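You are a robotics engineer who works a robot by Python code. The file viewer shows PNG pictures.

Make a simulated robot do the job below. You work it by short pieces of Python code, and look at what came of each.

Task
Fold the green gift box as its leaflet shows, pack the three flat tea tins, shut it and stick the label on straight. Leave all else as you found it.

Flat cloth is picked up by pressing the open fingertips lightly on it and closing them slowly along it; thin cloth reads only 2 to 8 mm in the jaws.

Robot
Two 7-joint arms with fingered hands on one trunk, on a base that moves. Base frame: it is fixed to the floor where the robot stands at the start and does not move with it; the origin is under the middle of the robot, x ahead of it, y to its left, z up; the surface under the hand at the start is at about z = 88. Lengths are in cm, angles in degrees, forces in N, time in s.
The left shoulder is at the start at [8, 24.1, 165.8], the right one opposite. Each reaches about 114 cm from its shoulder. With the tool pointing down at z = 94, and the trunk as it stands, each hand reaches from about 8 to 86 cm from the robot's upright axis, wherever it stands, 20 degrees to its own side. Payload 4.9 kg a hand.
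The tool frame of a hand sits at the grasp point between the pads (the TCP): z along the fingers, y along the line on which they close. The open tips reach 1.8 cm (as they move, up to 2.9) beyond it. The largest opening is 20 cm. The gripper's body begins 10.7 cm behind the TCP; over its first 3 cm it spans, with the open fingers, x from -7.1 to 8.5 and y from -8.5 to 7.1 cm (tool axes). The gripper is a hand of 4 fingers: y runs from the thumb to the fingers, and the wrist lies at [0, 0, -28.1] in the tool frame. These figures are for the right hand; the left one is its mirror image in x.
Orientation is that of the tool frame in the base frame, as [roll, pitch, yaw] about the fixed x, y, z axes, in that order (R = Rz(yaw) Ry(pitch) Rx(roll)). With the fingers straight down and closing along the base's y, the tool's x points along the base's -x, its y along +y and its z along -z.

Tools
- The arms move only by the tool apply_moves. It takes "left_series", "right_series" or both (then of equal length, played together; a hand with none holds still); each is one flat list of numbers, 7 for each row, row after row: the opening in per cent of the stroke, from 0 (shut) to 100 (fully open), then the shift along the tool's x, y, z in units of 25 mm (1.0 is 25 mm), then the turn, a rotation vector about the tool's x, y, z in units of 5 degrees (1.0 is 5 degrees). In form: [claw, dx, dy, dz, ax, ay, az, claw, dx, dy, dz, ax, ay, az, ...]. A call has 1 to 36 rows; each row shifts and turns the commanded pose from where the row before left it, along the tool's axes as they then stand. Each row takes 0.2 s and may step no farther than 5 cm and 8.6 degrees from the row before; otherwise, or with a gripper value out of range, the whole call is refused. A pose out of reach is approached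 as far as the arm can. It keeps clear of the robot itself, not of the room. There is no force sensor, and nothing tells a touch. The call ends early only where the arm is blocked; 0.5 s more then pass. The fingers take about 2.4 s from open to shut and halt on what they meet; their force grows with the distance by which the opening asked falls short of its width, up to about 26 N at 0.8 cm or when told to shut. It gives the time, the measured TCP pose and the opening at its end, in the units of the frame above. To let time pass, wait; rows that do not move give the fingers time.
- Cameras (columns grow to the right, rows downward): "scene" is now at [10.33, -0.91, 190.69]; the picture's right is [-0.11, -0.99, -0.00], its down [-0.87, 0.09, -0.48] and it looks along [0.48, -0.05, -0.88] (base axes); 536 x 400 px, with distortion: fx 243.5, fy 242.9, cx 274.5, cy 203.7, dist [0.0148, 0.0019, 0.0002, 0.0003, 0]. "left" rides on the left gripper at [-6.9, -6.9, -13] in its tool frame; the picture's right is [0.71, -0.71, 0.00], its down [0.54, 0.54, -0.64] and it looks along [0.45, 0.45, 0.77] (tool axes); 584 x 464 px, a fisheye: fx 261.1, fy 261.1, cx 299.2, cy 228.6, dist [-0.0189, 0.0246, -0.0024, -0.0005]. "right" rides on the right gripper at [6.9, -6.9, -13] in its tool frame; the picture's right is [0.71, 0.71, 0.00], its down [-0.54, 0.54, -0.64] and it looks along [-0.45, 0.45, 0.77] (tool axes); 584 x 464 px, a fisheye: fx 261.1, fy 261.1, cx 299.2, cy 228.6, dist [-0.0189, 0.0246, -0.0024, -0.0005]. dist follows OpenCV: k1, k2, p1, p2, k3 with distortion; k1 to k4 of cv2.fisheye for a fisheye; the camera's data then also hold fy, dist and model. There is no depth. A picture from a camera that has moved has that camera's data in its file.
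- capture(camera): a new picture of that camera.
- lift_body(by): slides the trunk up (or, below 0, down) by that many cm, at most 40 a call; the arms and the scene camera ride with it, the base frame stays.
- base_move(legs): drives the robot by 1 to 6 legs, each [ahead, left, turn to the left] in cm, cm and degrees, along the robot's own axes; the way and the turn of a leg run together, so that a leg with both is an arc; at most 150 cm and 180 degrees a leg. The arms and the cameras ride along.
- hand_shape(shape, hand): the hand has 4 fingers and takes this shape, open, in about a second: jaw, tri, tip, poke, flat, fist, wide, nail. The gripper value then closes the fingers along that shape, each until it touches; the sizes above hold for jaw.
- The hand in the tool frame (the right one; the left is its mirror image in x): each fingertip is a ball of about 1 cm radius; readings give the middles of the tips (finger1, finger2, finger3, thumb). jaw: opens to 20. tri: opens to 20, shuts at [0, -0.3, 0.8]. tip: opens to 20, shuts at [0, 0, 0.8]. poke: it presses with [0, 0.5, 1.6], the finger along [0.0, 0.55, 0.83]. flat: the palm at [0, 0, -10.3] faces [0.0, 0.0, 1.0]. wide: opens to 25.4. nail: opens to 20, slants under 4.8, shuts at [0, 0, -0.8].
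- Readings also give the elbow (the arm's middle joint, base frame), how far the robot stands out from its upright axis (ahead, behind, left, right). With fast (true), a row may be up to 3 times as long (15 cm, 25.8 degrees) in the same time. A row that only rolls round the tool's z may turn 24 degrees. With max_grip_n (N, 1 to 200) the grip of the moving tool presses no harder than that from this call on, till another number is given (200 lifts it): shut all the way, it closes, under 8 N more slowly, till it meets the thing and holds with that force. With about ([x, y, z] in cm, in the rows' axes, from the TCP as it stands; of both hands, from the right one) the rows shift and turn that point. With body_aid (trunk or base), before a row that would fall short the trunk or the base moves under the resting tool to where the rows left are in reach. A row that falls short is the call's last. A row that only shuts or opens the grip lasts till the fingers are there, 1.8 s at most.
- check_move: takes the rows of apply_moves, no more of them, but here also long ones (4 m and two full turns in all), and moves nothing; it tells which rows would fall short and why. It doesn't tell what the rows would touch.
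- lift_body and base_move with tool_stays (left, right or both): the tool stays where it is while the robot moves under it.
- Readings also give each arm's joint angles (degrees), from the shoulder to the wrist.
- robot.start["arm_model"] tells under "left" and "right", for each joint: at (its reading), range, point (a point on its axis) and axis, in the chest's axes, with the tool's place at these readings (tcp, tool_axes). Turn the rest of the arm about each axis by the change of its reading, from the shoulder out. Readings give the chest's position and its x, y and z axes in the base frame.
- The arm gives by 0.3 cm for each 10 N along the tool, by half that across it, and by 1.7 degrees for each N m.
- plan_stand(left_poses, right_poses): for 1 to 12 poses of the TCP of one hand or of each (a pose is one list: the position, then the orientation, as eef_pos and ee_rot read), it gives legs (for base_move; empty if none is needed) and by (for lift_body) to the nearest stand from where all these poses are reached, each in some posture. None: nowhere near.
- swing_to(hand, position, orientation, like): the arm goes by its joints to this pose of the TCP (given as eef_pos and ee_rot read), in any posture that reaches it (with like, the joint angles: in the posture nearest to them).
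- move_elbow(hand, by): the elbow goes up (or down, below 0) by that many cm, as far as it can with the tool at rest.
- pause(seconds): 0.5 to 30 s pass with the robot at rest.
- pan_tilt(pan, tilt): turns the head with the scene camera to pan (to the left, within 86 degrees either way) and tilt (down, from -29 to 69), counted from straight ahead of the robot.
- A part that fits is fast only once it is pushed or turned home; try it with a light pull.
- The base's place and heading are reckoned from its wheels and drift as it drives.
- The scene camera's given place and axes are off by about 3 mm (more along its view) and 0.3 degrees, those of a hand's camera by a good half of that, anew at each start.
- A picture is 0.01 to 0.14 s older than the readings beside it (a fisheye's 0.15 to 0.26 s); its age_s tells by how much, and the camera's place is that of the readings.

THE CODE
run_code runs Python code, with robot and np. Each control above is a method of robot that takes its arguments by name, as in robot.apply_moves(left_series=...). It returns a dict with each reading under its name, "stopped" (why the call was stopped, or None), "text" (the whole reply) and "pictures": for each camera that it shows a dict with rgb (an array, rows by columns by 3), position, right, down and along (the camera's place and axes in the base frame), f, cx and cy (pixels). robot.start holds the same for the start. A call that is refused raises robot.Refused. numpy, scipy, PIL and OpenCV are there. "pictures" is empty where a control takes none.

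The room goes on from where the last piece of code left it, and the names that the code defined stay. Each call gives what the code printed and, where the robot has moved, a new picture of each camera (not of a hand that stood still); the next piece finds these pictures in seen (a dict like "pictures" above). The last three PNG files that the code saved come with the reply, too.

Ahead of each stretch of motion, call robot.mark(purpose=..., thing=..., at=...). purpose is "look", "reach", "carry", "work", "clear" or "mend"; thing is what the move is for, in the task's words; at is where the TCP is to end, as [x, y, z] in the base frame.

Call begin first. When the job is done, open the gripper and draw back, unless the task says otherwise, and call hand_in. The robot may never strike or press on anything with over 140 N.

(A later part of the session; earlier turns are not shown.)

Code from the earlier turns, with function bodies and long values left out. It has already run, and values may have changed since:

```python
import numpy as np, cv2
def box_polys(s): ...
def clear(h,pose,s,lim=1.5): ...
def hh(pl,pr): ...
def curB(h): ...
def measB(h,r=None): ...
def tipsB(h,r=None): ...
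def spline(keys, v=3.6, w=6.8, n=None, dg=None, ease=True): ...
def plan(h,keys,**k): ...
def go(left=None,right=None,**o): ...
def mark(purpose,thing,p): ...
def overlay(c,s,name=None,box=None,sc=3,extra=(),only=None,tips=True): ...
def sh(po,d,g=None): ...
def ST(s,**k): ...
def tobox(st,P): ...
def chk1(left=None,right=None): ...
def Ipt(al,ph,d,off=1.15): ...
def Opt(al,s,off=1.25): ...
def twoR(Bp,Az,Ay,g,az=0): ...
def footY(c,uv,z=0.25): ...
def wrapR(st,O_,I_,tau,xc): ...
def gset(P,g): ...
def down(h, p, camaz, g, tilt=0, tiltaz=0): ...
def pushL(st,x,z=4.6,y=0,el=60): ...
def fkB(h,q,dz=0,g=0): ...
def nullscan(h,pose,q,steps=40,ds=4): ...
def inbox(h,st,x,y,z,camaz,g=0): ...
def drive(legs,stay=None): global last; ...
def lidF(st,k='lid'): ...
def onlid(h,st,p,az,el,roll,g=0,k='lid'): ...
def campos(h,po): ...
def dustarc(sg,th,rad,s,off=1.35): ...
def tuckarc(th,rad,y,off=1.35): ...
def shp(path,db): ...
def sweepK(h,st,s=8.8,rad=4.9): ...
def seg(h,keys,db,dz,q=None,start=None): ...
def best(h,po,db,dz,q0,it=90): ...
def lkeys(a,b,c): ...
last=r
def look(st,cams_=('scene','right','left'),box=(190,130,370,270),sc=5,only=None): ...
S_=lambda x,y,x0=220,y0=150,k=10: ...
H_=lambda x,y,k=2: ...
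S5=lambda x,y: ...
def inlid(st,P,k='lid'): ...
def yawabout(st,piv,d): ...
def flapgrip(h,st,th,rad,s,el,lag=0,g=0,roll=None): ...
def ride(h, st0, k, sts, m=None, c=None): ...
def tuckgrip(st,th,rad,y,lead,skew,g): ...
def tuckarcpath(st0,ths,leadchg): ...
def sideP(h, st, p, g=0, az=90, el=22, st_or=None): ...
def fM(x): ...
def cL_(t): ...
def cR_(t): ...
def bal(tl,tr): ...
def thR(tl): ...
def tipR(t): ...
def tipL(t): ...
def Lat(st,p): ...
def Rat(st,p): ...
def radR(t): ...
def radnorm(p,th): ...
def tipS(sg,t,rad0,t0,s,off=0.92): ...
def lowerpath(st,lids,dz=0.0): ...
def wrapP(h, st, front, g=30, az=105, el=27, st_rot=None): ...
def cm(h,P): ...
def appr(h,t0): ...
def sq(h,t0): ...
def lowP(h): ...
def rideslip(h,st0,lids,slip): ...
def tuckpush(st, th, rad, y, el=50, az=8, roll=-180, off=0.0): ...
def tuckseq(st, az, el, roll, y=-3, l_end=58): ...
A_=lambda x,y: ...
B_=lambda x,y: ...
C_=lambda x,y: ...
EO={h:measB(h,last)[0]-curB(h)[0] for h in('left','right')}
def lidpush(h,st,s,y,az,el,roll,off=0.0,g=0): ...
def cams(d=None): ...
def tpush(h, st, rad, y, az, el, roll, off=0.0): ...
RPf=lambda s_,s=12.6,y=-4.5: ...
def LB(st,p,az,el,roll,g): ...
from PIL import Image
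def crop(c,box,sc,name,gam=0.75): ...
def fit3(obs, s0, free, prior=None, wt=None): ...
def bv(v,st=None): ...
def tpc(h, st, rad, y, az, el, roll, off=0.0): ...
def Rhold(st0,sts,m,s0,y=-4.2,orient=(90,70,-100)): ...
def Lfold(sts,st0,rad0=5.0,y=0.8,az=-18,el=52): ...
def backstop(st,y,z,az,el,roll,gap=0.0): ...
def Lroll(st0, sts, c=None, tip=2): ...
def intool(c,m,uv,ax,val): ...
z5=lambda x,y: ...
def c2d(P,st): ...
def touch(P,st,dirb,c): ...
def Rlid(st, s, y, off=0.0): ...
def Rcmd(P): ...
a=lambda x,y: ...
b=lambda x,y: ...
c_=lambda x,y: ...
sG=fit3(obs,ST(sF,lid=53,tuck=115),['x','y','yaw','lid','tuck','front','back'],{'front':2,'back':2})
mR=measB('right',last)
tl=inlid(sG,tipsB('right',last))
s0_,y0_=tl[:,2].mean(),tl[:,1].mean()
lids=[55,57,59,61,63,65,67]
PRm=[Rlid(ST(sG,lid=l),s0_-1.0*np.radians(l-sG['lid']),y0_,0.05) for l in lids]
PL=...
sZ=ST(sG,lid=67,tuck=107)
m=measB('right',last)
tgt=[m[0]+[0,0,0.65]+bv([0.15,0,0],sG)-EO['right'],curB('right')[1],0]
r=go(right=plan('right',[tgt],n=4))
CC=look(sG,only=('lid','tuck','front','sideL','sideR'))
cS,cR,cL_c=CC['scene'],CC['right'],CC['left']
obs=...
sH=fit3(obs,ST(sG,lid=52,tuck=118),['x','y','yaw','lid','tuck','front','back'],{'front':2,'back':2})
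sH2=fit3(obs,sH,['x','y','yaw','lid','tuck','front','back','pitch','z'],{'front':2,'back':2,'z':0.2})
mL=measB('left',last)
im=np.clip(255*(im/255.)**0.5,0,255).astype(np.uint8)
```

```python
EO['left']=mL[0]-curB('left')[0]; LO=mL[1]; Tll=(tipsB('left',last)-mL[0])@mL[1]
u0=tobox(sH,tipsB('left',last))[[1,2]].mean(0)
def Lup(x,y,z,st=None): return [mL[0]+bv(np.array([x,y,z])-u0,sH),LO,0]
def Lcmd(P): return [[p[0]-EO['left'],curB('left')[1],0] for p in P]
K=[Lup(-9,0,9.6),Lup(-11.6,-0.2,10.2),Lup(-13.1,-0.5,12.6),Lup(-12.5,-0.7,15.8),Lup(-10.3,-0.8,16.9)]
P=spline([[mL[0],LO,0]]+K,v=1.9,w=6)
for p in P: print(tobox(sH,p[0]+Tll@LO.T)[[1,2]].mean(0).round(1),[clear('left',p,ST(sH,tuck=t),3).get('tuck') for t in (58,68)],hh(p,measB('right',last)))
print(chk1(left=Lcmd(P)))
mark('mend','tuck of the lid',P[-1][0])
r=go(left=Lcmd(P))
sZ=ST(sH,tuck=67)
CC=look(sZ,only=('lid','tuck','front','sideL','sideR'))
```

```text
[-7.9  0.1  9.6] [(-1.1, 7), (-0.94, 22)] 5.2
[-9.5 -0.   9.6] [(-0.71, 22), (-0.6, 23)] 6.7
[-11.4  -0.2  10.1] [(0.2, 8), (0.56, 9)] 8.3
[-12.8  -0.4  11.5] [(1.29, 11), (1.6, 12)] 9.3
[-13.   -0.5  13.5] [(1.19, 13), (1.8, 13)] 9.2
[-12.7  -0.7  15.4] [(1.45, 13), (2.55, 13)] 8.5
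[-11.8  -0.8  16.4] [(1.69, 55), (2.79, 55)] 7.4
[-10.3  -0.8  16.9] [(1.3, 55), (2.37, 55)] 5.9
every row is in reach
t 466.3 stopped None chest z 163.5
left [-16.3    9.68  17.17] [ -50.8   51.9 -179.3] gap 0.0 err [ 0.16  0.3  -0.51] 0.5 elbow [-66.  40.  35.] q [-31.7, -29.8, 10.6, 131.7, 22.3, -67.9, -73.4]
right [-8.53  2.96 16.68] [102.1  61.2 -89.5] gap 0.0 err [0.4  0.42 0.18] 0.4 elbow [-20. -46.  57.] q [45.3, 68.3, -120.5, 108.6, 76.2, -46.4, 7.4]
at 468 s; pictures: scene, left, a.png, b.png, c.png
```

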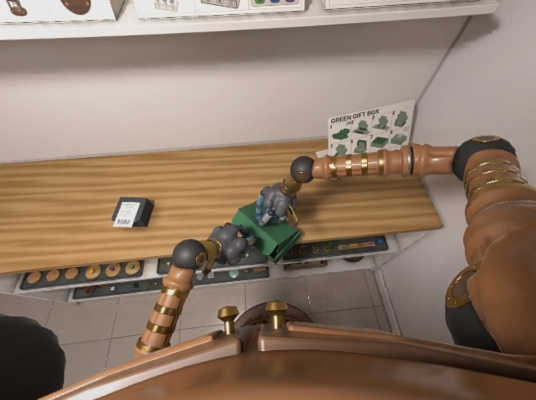

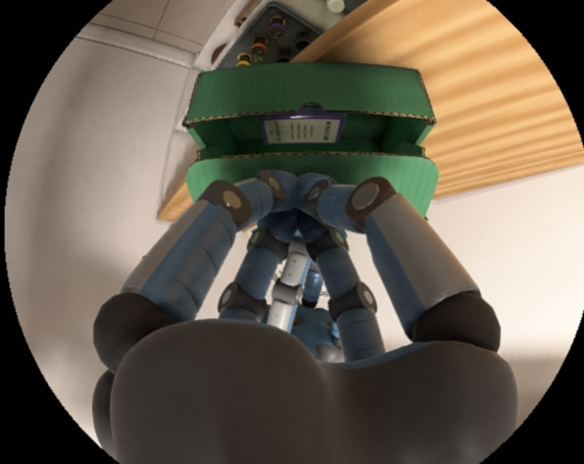

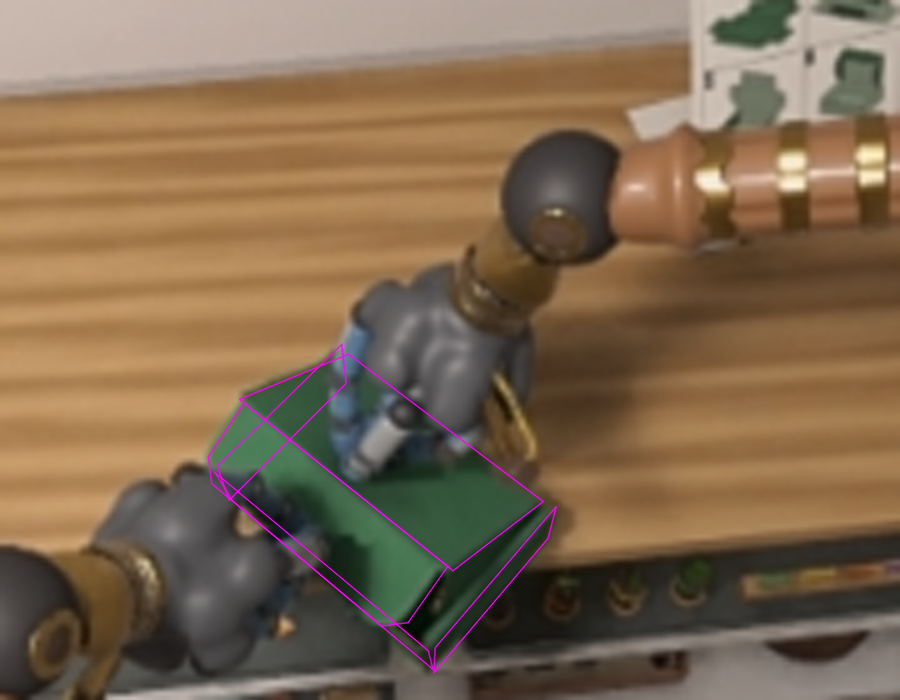

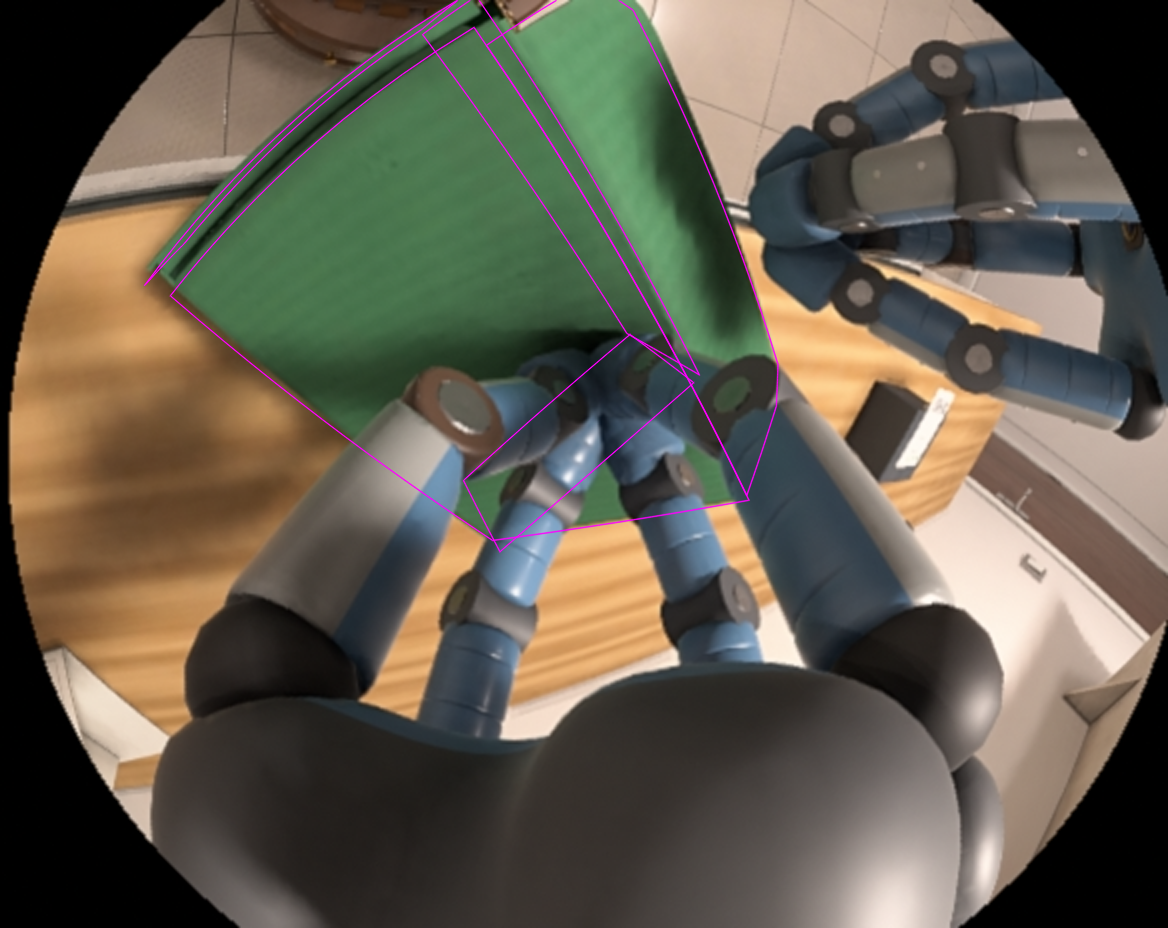

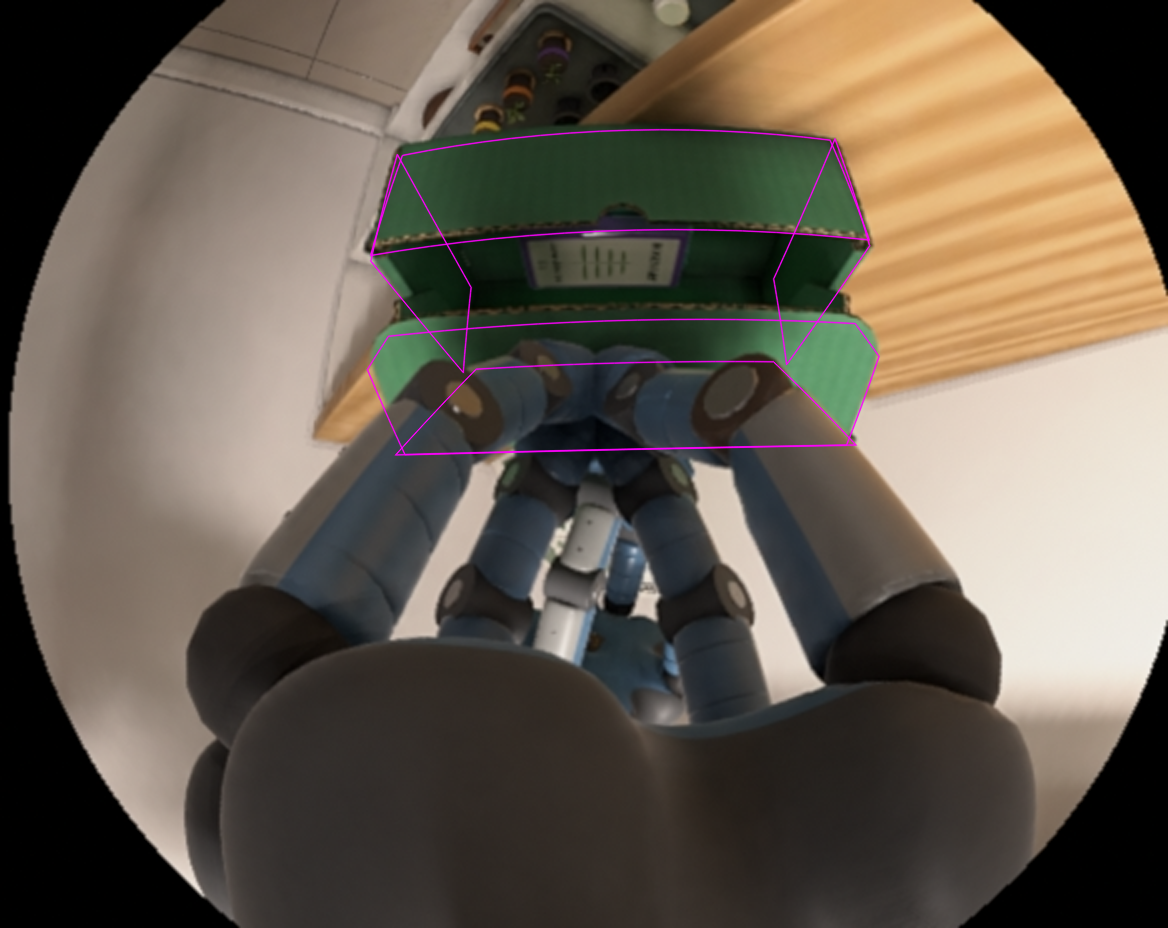

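```python
crop(CC['scene'],(215,185,315,275),10,'a.png')
crop(CC['right'],(50,0,410,290),3,'b.png',0.6)
crop(CC['left'],(170,50,450,240),4,'c.png',0.6)
```

```text
at 468 s; pictures: a.png, b.png, c.png
```

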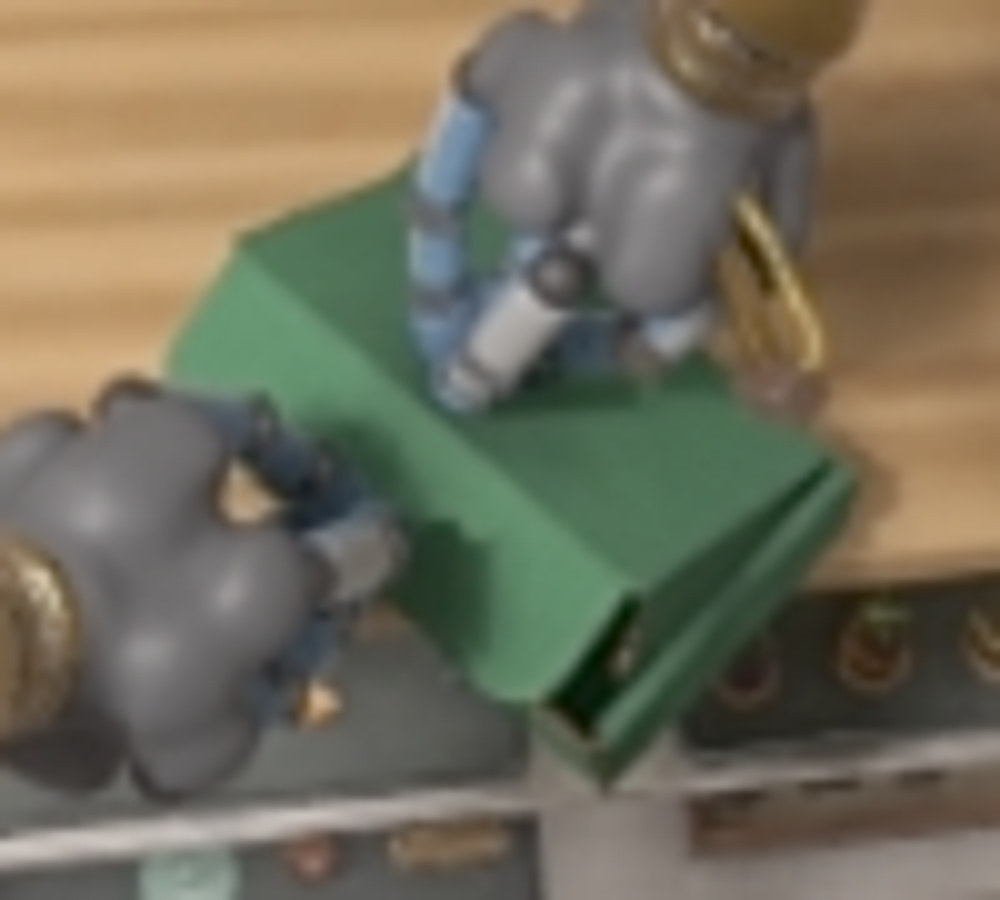

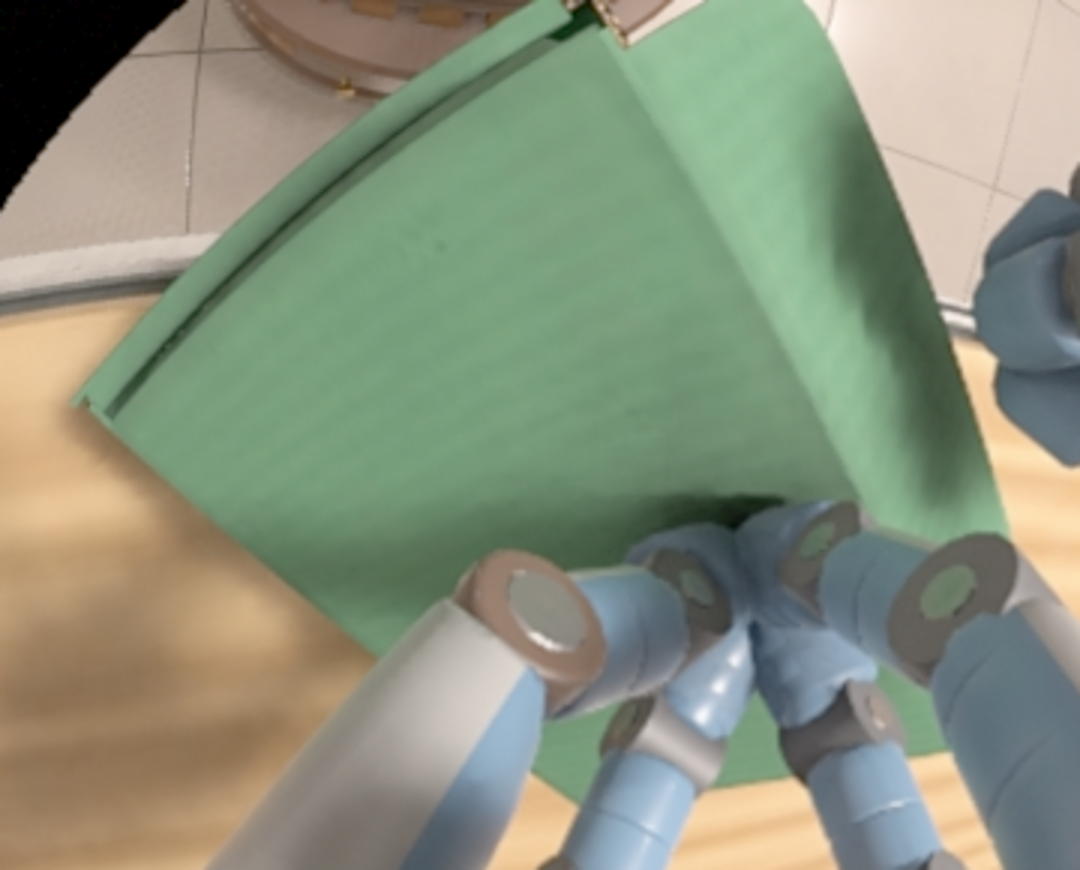

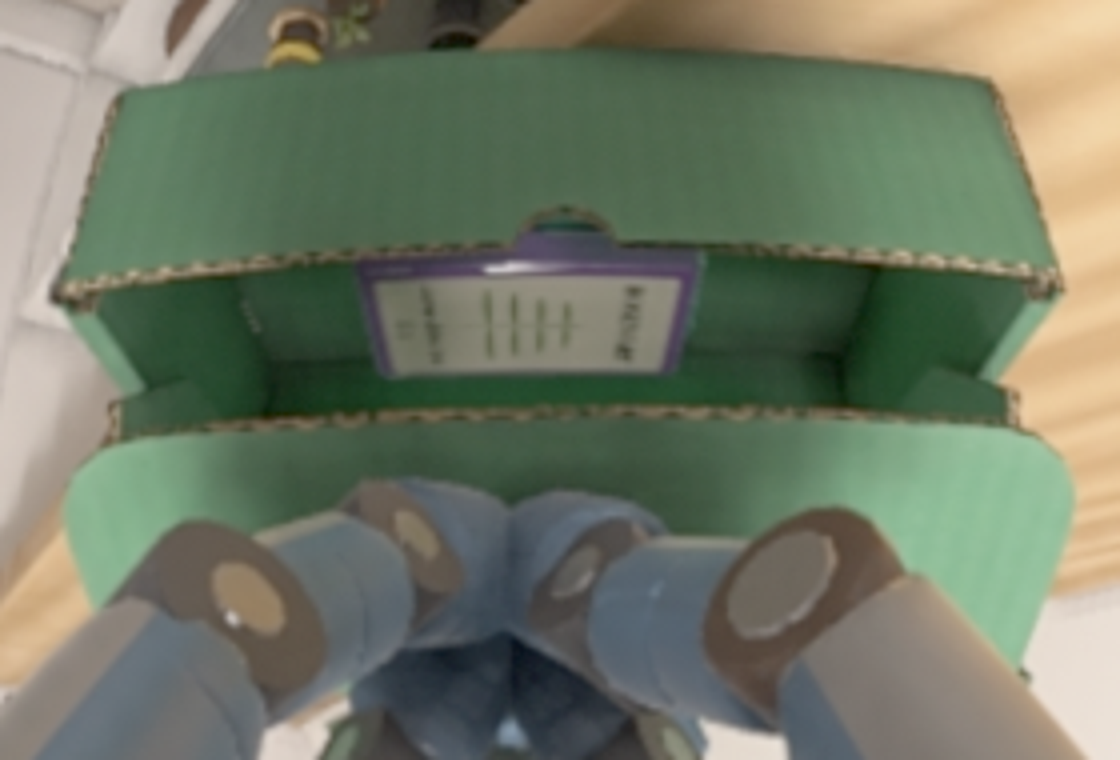

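```python
cS,cR,cL_c=CC['scene'],CC['right'],CC['left']
c_=lambda x,y:S_(x,y,170,50,4)
obs=[(cS,a(237,240),'lid',2),(cS,a(642,595),'lid',1),(cS,a(605,785),'front',0),(cS,a(855,478),'sideR',2),(cS,a(595,748),'front',1),(cS,a(450,655),'tuck',2,3),
(cR,b(73,403),'sideR',2),(cR,b(110,428),'lid',0),(cR,b(600,27),'lid',1),(cR,b(780,350),'lid',1,2),(cR,b(330,620),'lid',0,3),(cR,b(560,790),'lid',0,3),(cR,b(740,787),'lid',2,3),(cR,b(925,755),'lid',2,3),(cR,b(885,160),'tuck',2,3),(cR,b(985,450),'tuck',2,3),
(cL_c,c_(990,82),'front',3),(cL_c,c_(122,95),'front',0),(cL_c,c_(1052,275),'front',2),(cL_c,c_(58,290),'front',1),(cL_c,c_(250,425),'tuck',2,3),(cL_c,c_(900,417),'tuck',2,3),(cL_c,c_(1030,678),'lid',2),(cL_c,c_(1013,393),'dustL',5),(cL_c,c_(115,403),'dustR',5)]
sI=fit3(obs,ST(sH,tuck=69),['x','y','yaw','lid','tuck','front','back'],{'front':2,'back':2})
mL=measB('left',last); EO['left']=mL[0]-curB('left')[0]; LO=mL[1]; Tll=(tipsB('left',last)-mL[0])@mL[1]
mR=measB('right',last); Tl=(tipsB('right',last)-mR[0])@mR[1]; EO['right']=mR[0]-curB('right')[0]; RO=mR[1]
print(inlid(sI,tipsB('right',last)),'\n',inlid(sI,tipsB('left',last),'tuck'))
def Ltk(st,rad,y,off=0.0):
    # measured pose of the shut left hand on the tuck's face; rad = the upper tips' distance from the crease
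    M,o=lidF(st,'tuck'); T=(Tll@LO.T)@M; return [o+M@np.array([1.05+off-T[:,0].min(),y-T[:,1].mean(),rad-T[[1,2],2].mean()]),LO,0]
seq=[(52,70,4.2),(52.3,77,4.3),(52.8,85,4.45),(53.5,92,4.55),(54.5,98,4.6),(56,103,4.6),(58,106,4.55),(60,107,4.4),(62,107,4.1),(64,106.5,3.7)]
for l,t,rad in seq:
    s_=ST(sI,lid=l,tuck=t); p=Ltk(s_,rad,-0.9)
    print(l,t,tobox(sI,p[0]+Tll@LO.T)[[1,0]][:,[0,2]].round(2).tolist(),inlid(s_,p[0]+Tll@LO.T,'tuck')[0],'edge',tobox(sI,box_polys(s_)['tuck'])[2][[0,2]].round(2))
```

```text
{'x': -8.3, 'y': 2.0, 'yaw': -49.4, 'lid': 53.8, 'tuck': 66.5, 'front': 83.9, 'back': 90.6} eps 35.6
[[-1.1, 1.0], [-0.1, 0.9], [-0.3, 1.1], [0.3, -0.2], [-0.5, 1.3], [1.0], [0.4, 0.2], [-0.0, -1.3], [-1.0, 0.2], [0.9], [0.7], [-1.1], [-0.3], [-0.3], [-1.6], [-0.1], [-1.1, 0.1], [0.5, 0.0], [3.8, 1.0], [-0.3, 0.7], [-1.2], [-1.2], [1.4, 0.1], [-0.2, -1.5], [0.2, -0.9]]
[[ 1.6   0.02 13.1 ]
 [ 2.01  1.38 12.69]
 [ 2.11  1.17 11.44]
 [ 1.74 -0.13 11.81]] 
 [[ 3.26 -1.67  5.49]
 [ 3.25 -1.73  4.17]
 [ 3.33 -0.51  4.12]
 [ 3.3  -0.44  5.34]]
52 70 [[-8.51, 15.08], [-9.64, 14.41]] [ 1.1  -1.48  5.54] edge [-9.99 12.89]
52.3 77 [[-8.43, 14.43], [-9.56, 13.76]] [ 1.26 -1.48  5.63] edge [-9.54 12.14]
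52.8 85 [[-8.27, 13.64], [-9.41, 12.97]] [ 1.45 -1.48  5.74] edge [-8.93 11.33]
53.5 92 [[-8.05, 12.93], [-9.18, 12.26]] [ 1.62 -1.48  5.78] edge [-8.33 10.63]
54.5 98 [[-7.81, 12.28], [-8.94, 11.61]] [ 1.76 -1.48  5.75] edge [-7.78 10.01]
56 103 [[-7.6, 11.63], [-8.73, 10.96]] [ 1.88 -1.48  5.67] edge [-7.31  9.38]
58 106 [[-7.51, 11.02], [-8.64, 10.35]] [ 1.96 -1.48  5.54] edge [-7.04  8.76]
60 107 [[-7.52, 10.61], [-8.65, 9.94]] [ 2.01 -1.48  5.34] edge [-6.97  8.23]
62 107 [[-7.57, 10.37], [-8.7, 9.7]] [ 2.04 -1.48  5.01] edge [-6.99  7.72]
64 106.5 [[-7.64, 10.25], [-8.77, 9.58]] [ 2.06 -1.48  4.58] edge [-7.05  7.22]
at 468 s; pictures: none, as the robot has not moved
```

```python
tl=inlid(sI,tipsB('right',last)); s0_,y0_=tl[:,2].mean(),tl[:,1].mean()
seq=[(53.8,67,4.15,1.0),(53.8,70,4.15,0),(54,78,4.25,0),(54.4,86,4.4,0),(55,93,4.5,0),(55.9,99,4.6,0),(57,104,4.65,0),(58.3,107.5,4.65,0),(59.5,109,4.65,0)]
PLm=[Ltk(ST(sI,lid=l,tuck=t),rad,-0.9,off) for l,t,rad,off in seq]
PRm=[Rlid(ST(sI,lid=l),s0_-np.radians(l-sI['lid']),y0_,o_) for (l,t,rad,off),o_ in zip(seq,np.linspace(0.47,0.3,len(seq)))]
for p,q_ in zip(PLm,PRm): print(tobox(sI,[p[0],q_[0]]).round(2).tolist(),hh(p,q_))
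mark('work','tuck of the lid',PLm[-1][0])
r=go(left=Lcmd(PLm),right=Rcmd(PRm))
sZ=ST(sI,lid=59.5,tuck=109)
CC=look(sZ,only=('lid','tuck','front','sideL','sideR'))
```

```text
[[-10.38, -0.89, 16.1], [-0.86, 0.44, 16.67]] 5.2
[[-9.79, -0.89, 15.04], [-0.87, 0.44, 16.65]] 4.8
[[-9.64, -0.89, 14.36], [-0.91, 0.44, 16.6]] 4.7
[[-9.45, -0.89, 13.61], [-0.98, 0.44, 16.51]] 4.6
[[-9.19, -0.89, 12.94], [-1.08, 0.44, 16.38]] 4.4
[[-8.94, -0.89, 12.29], [-1.21, 0.44, 16.2]] 4.1
[[-8.7, -0.89, 11.71], [-1.37, 0.44, 15.98]] 3.8
[[-8.52, -0.89, 11.23], [-1.55, 0.44, 15.72]] 3.5
[[-8.48, -0.89, 10.86], [-1.71, 0.44, 15.47]] 3.3
t 470.5 stopped None chest z 163.56
left [-14.6    7.85  10.91] [ -50.7   51.9 -179.3] gap 0.0 err [ 0.07  0.28 -0.46] 0.5 elbow [-64.  39.  34.] q [-32.3, -26.9, 9.3, 121.2, 21.9, -60.3, -75.2]
right [-9.06  3.71 15.49] [102.1  61.2 -89.5] gap 0.0 err [0.43 0.52 0.2 ] 0.4 elbow [-20. -45.  56.] q [44.4, 67.4, -121.4, 107.8, 74.9, -45.5, 8.1]
at 471 s; pictures: scene, right, left, a.png, b.png, c.png
```

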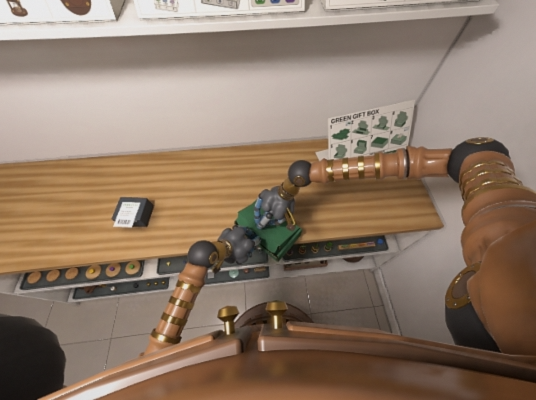

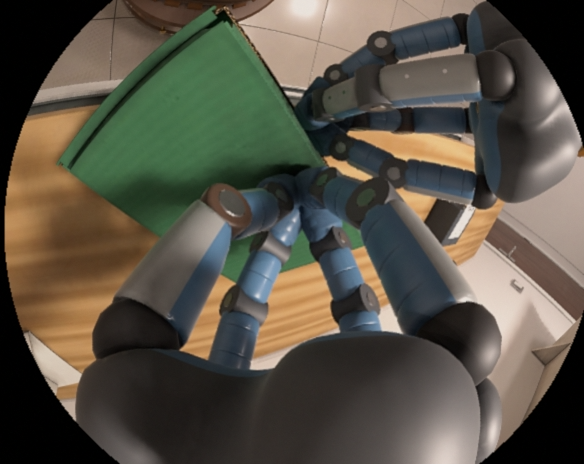

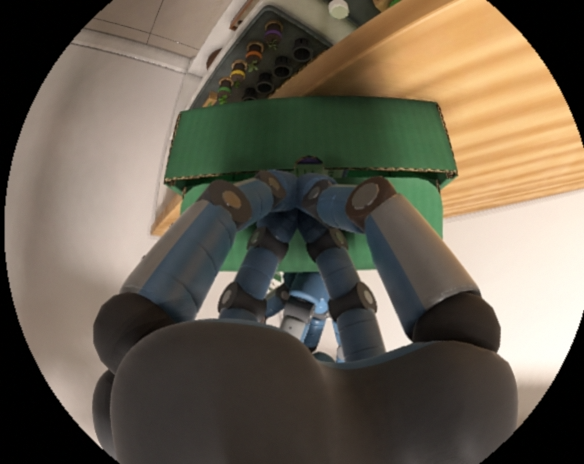

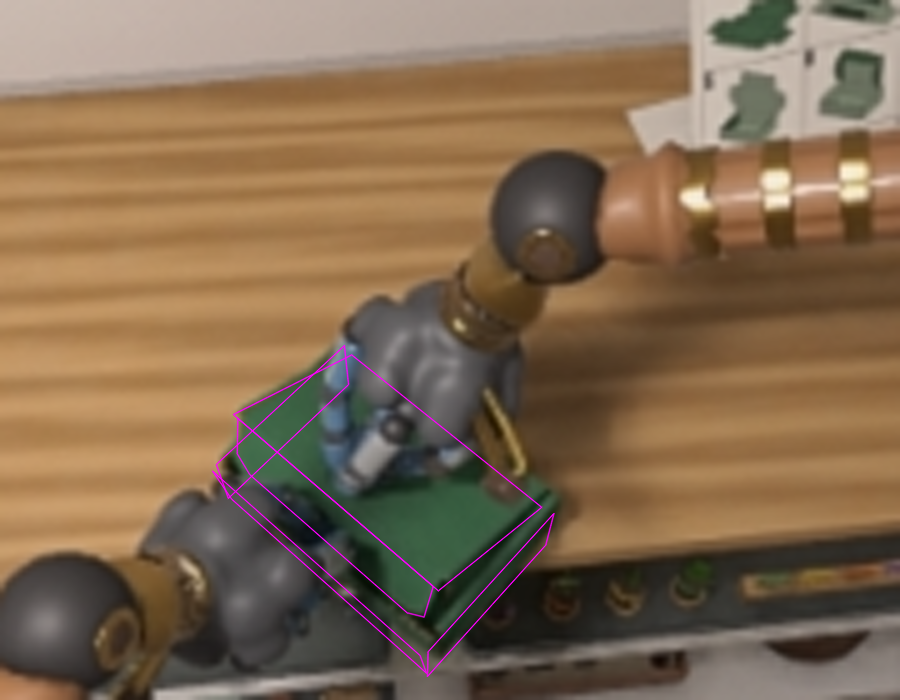

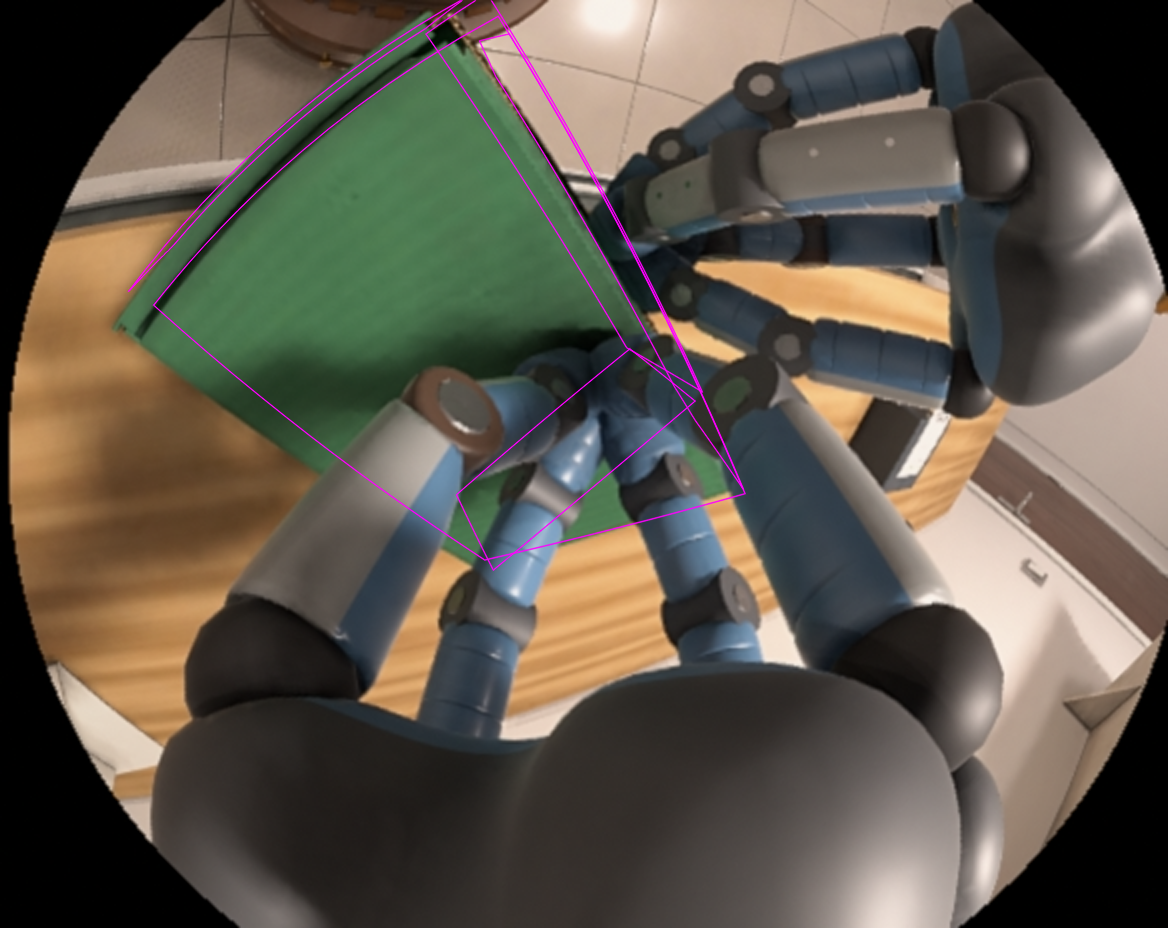

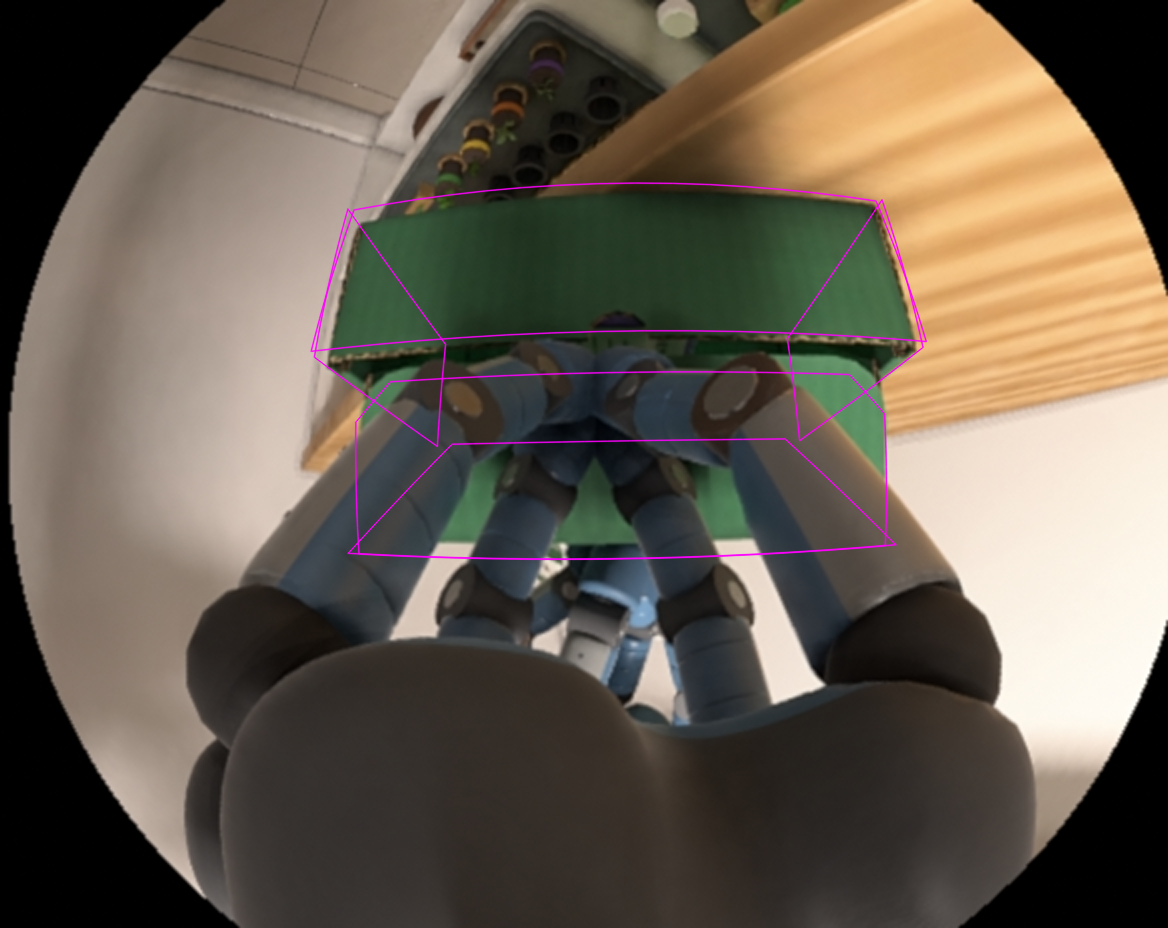

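```python
crop(CC['scene'],(215,185,315,275),10,'a.png')
crop(CC['right'],(40,0,400,300),3,'b.png',0.6)
crop(CC['left'],(155,80,470,290),4,'c.png',0.6)
```

```text
at 471 s; pictures: a.png, b.png, c.png
```

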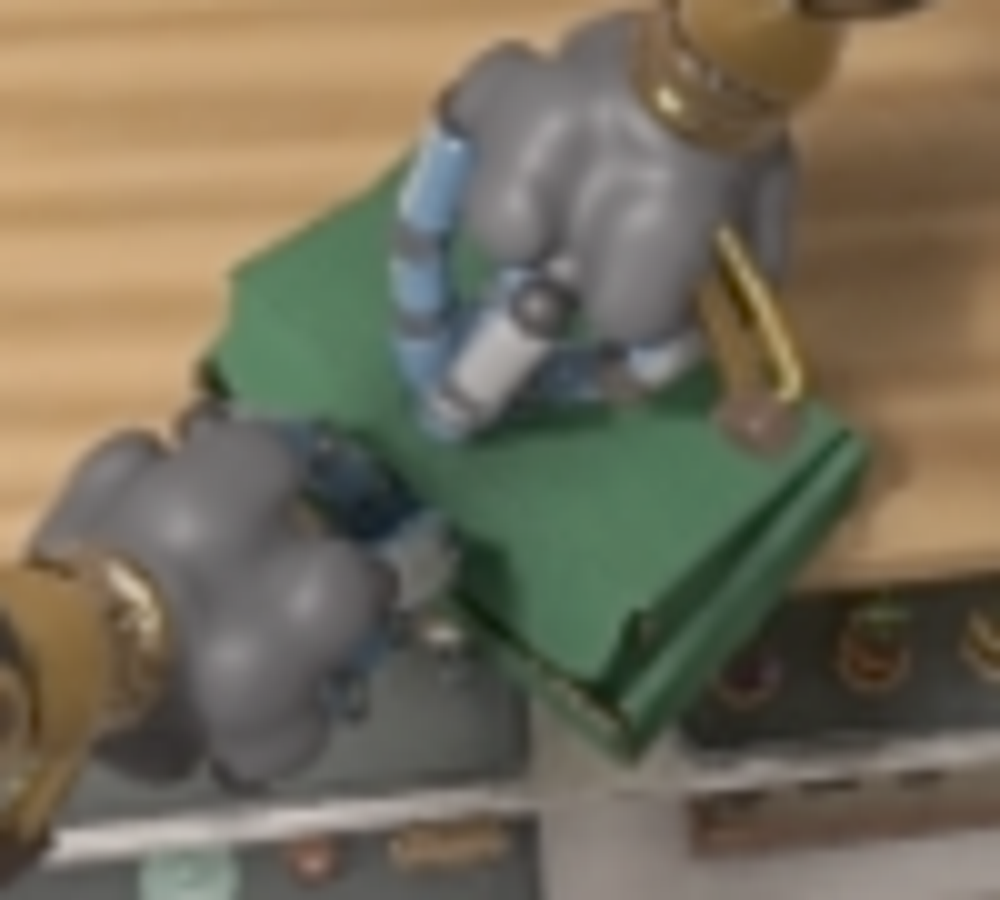

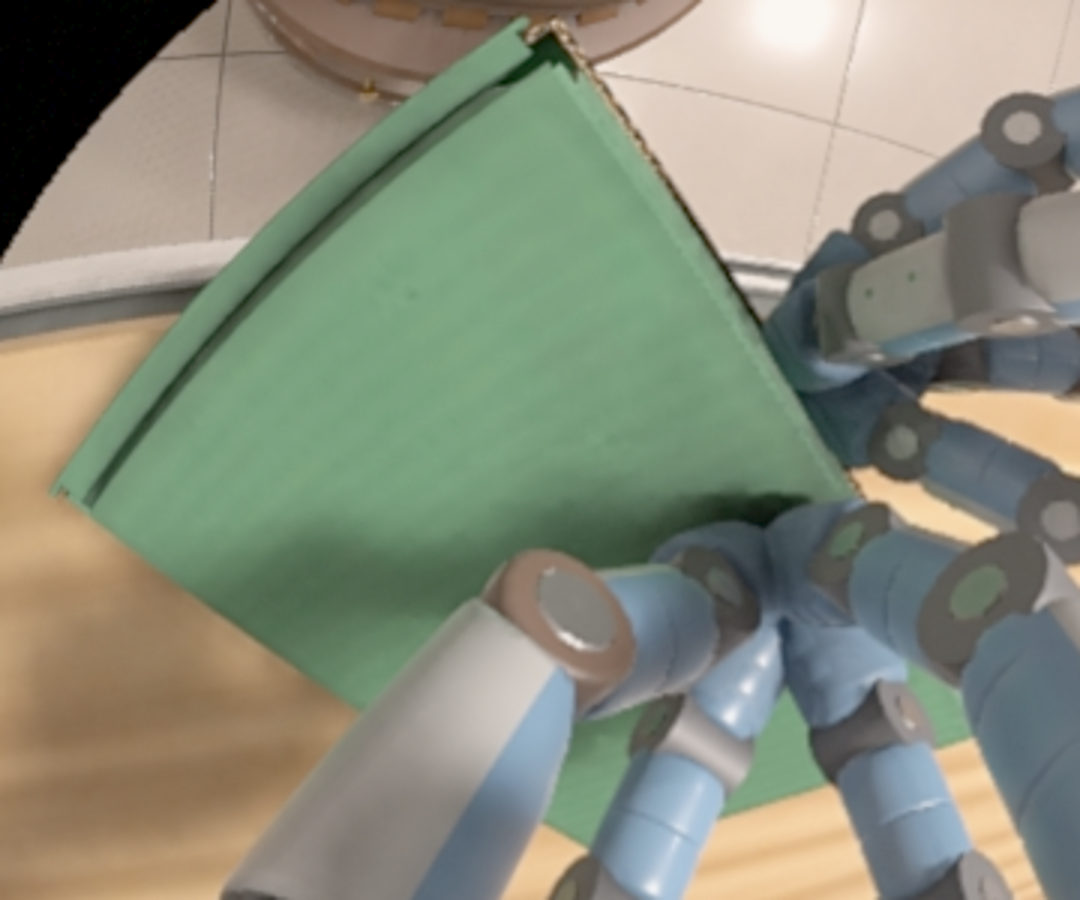

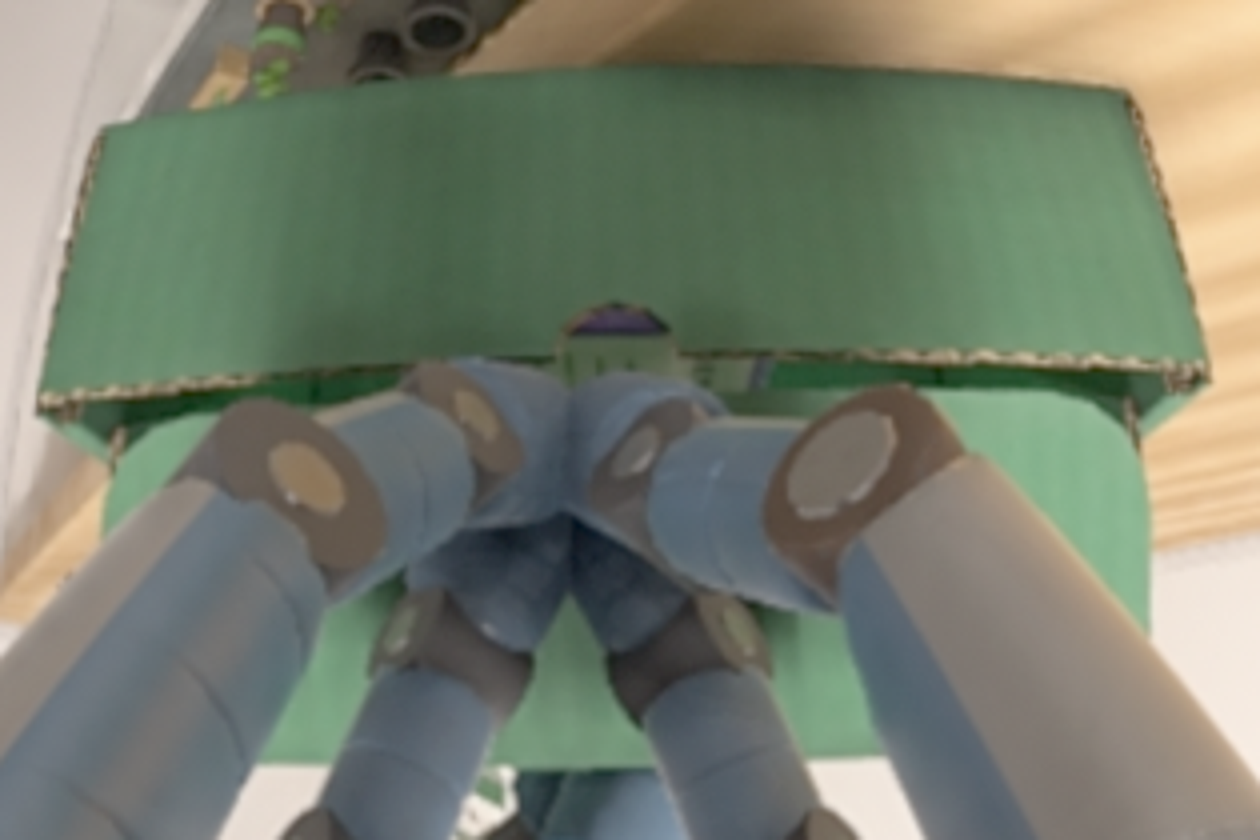

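```python
cS,cR,cL_c=CC['scene'],CC['right'],CC['left']
b=lambda x,y:S_(x,y,40,0,3); c_=lambda x,y:S_(x,y,155,80,4)
obs=[(cS,a(232,275),'lid',2),(cS,a(645,605),'lid',1),(cS,a(630,760),'front',0),(cS,a(872,440),'sideR',2),(cS,a(620,725),'front',1),(cS,a(530,642),'tuck',2,3),
(cR,b(52,492),'sideR',2),(cR,b(92,514),'lid',0),(cR,b(548,64),'lid',1),(cR,b(720,300),'lid',1,2),(cR,b(330,690),'lid',0,3),(cR,b(560,832),'lid',0,3),(cR,b(760,805),'lid',2,3),(cR,b(955,743),'lid',2,3),(cR,b(557,22),'front',1),(cR,b(650,165),'tuck',2,3),
(cL_c,c_(1127,95),'front',3),(cL_c,c_(105,130),'front',0),(cL_c,c_(1200,367),'front',2),(cL_c,c_(42,402),'front',1),(cL_c,c_(1000,391),'tuck',2,3),(cL_c,c_(210,412),'tuck',2,3),(cL_c,c_(280,763),'lid',1,2),(cL_c,c_(850,760),'lid',1,2)]
sJ=fit3(obs,ST(sI,lid=61,tuck=98),['x','y','yaw','lid','tuck','front','back'],{'front':2,'back':2})
print(inlid(sJ,tipsB('right',last)),'\n',inlid(sJ,tipsB('left',last),'tuck'),'\n',tobox(sJ,tipsB('left',last)).round(2),'\n',tobox(sJ,box_polys(sJ)['tuck'])[[0,2]].round(2),tobox(sJ,box_polys(sJ)['front'])[1].round(2))
```

```text
{'x': -7.5, 'y': 1.4, 'yaw': -47.3, 'lid': 63.2, 'tuck': 97.2, 'front': 84.4, 'back': 89.8} eps 27.0
[[-0.7, 0.6], [0.1, 1.1], [-0.4, 1.2], [-0.2, 0.5], [-0.3, 0.9], [0.6], [1.1, 0.0], [-0.4, -0.4], [1.6, 0.7], [-1.1], [0.6], [0.2], [0.3], [-0.6], [-0.8, -2.0], [0.0], [-2.0, 0.2], [1.0, 1.2], [2.9, 2.1], [-1.9, 2.2], [-1.0], [-2.0], [0.6], [1.4]]
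[[ 1.49  0.18 13.98]
 [ 1.73  1.43 13.46]
 [ 1.68  1.2  12.15]
 [ 1.39 -0.21 12.63]] 
 [[ 2.15 -1.42  5.4 ]
 [ 1.31 -1.52  4.38]
 [ 1.3  -0.3   4.28]
 [ 2.05 -0.19  5.24]] 
 [[-9.6  -1.42  9.8 ]
 [-8.47 -1.52 10.47]
 [-8.43 -0.3  10.56]
 [-9.46 -0.19  9.91]] 
 [[ -5.75 -10.3   14.15]
 [ -8.    -8.8    7.89]] [ -8.32 -11.65   7.47]
at 471 s; pictures: none, as the robot has not moved
```

```python
mL=measB('left',last); EO['left']=mL[0]-curB('left')[0]; LO=mL[1]; Tll=(tipsB('left',last)-mL[0])@mL[1]
PLm=[Ltk(ST(sJ,tuck=t),rad,-0.9,0.25) for t,rad in [(98.5,4.65),(101,4.95),(104,5.15),(106.5,5.25)]]
for p in PLm: print(tobox(sJ,p[0]+Tll@LO.T)[[1,0]][:,[0,2]].round(2).tolist())
mark('work','tuck of the lid',PLm[-1][0])
r=go(left=Lcmd(PLm))
sZ=ST(sJ,tuck=106.5)
CC=look(sZ,only=('lid','tuck','front','sideL','sideR'))
crop(CC['right'],(40,0,400,300),3,'a.png',0.6)
crop(CC['left'],(155,80,470,290),4,'b.png',0.6)
```

```text
[[-8.48, 10.11], [-9.61, 9.44]]
[[-8.39, 9.71], [-9.52, 9.04]]
[[-8.2, 9.38], [-9.33, 8.71]]
[[-8.02, 9.18], [-9.15, 8.51]]
t 471.8 stopped None chest z 163.55
left [-14.33   7.71   9.65] [ -50.7   51.9 -179.3] gap 0.0 err [ 0.07  0.49 -0.43] 0.5 elbow [-63.  39.  34.] q [-32.4, -26.3, 9.1, 119.2, 21.9, -58.9, -75.6]
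right [-9.05  3.69 15.44] [102.1  61.2 -89.5] gap 0.0 err [0.45 0.5  0.15] 0.4 elbow [-20. -45.  56.] q [44.4, 67.4, -121.4, 107.7, 74.9, -45.5, 8.1]
at 472 s; pictures: scene, left, c.png, a.png, b.png
```

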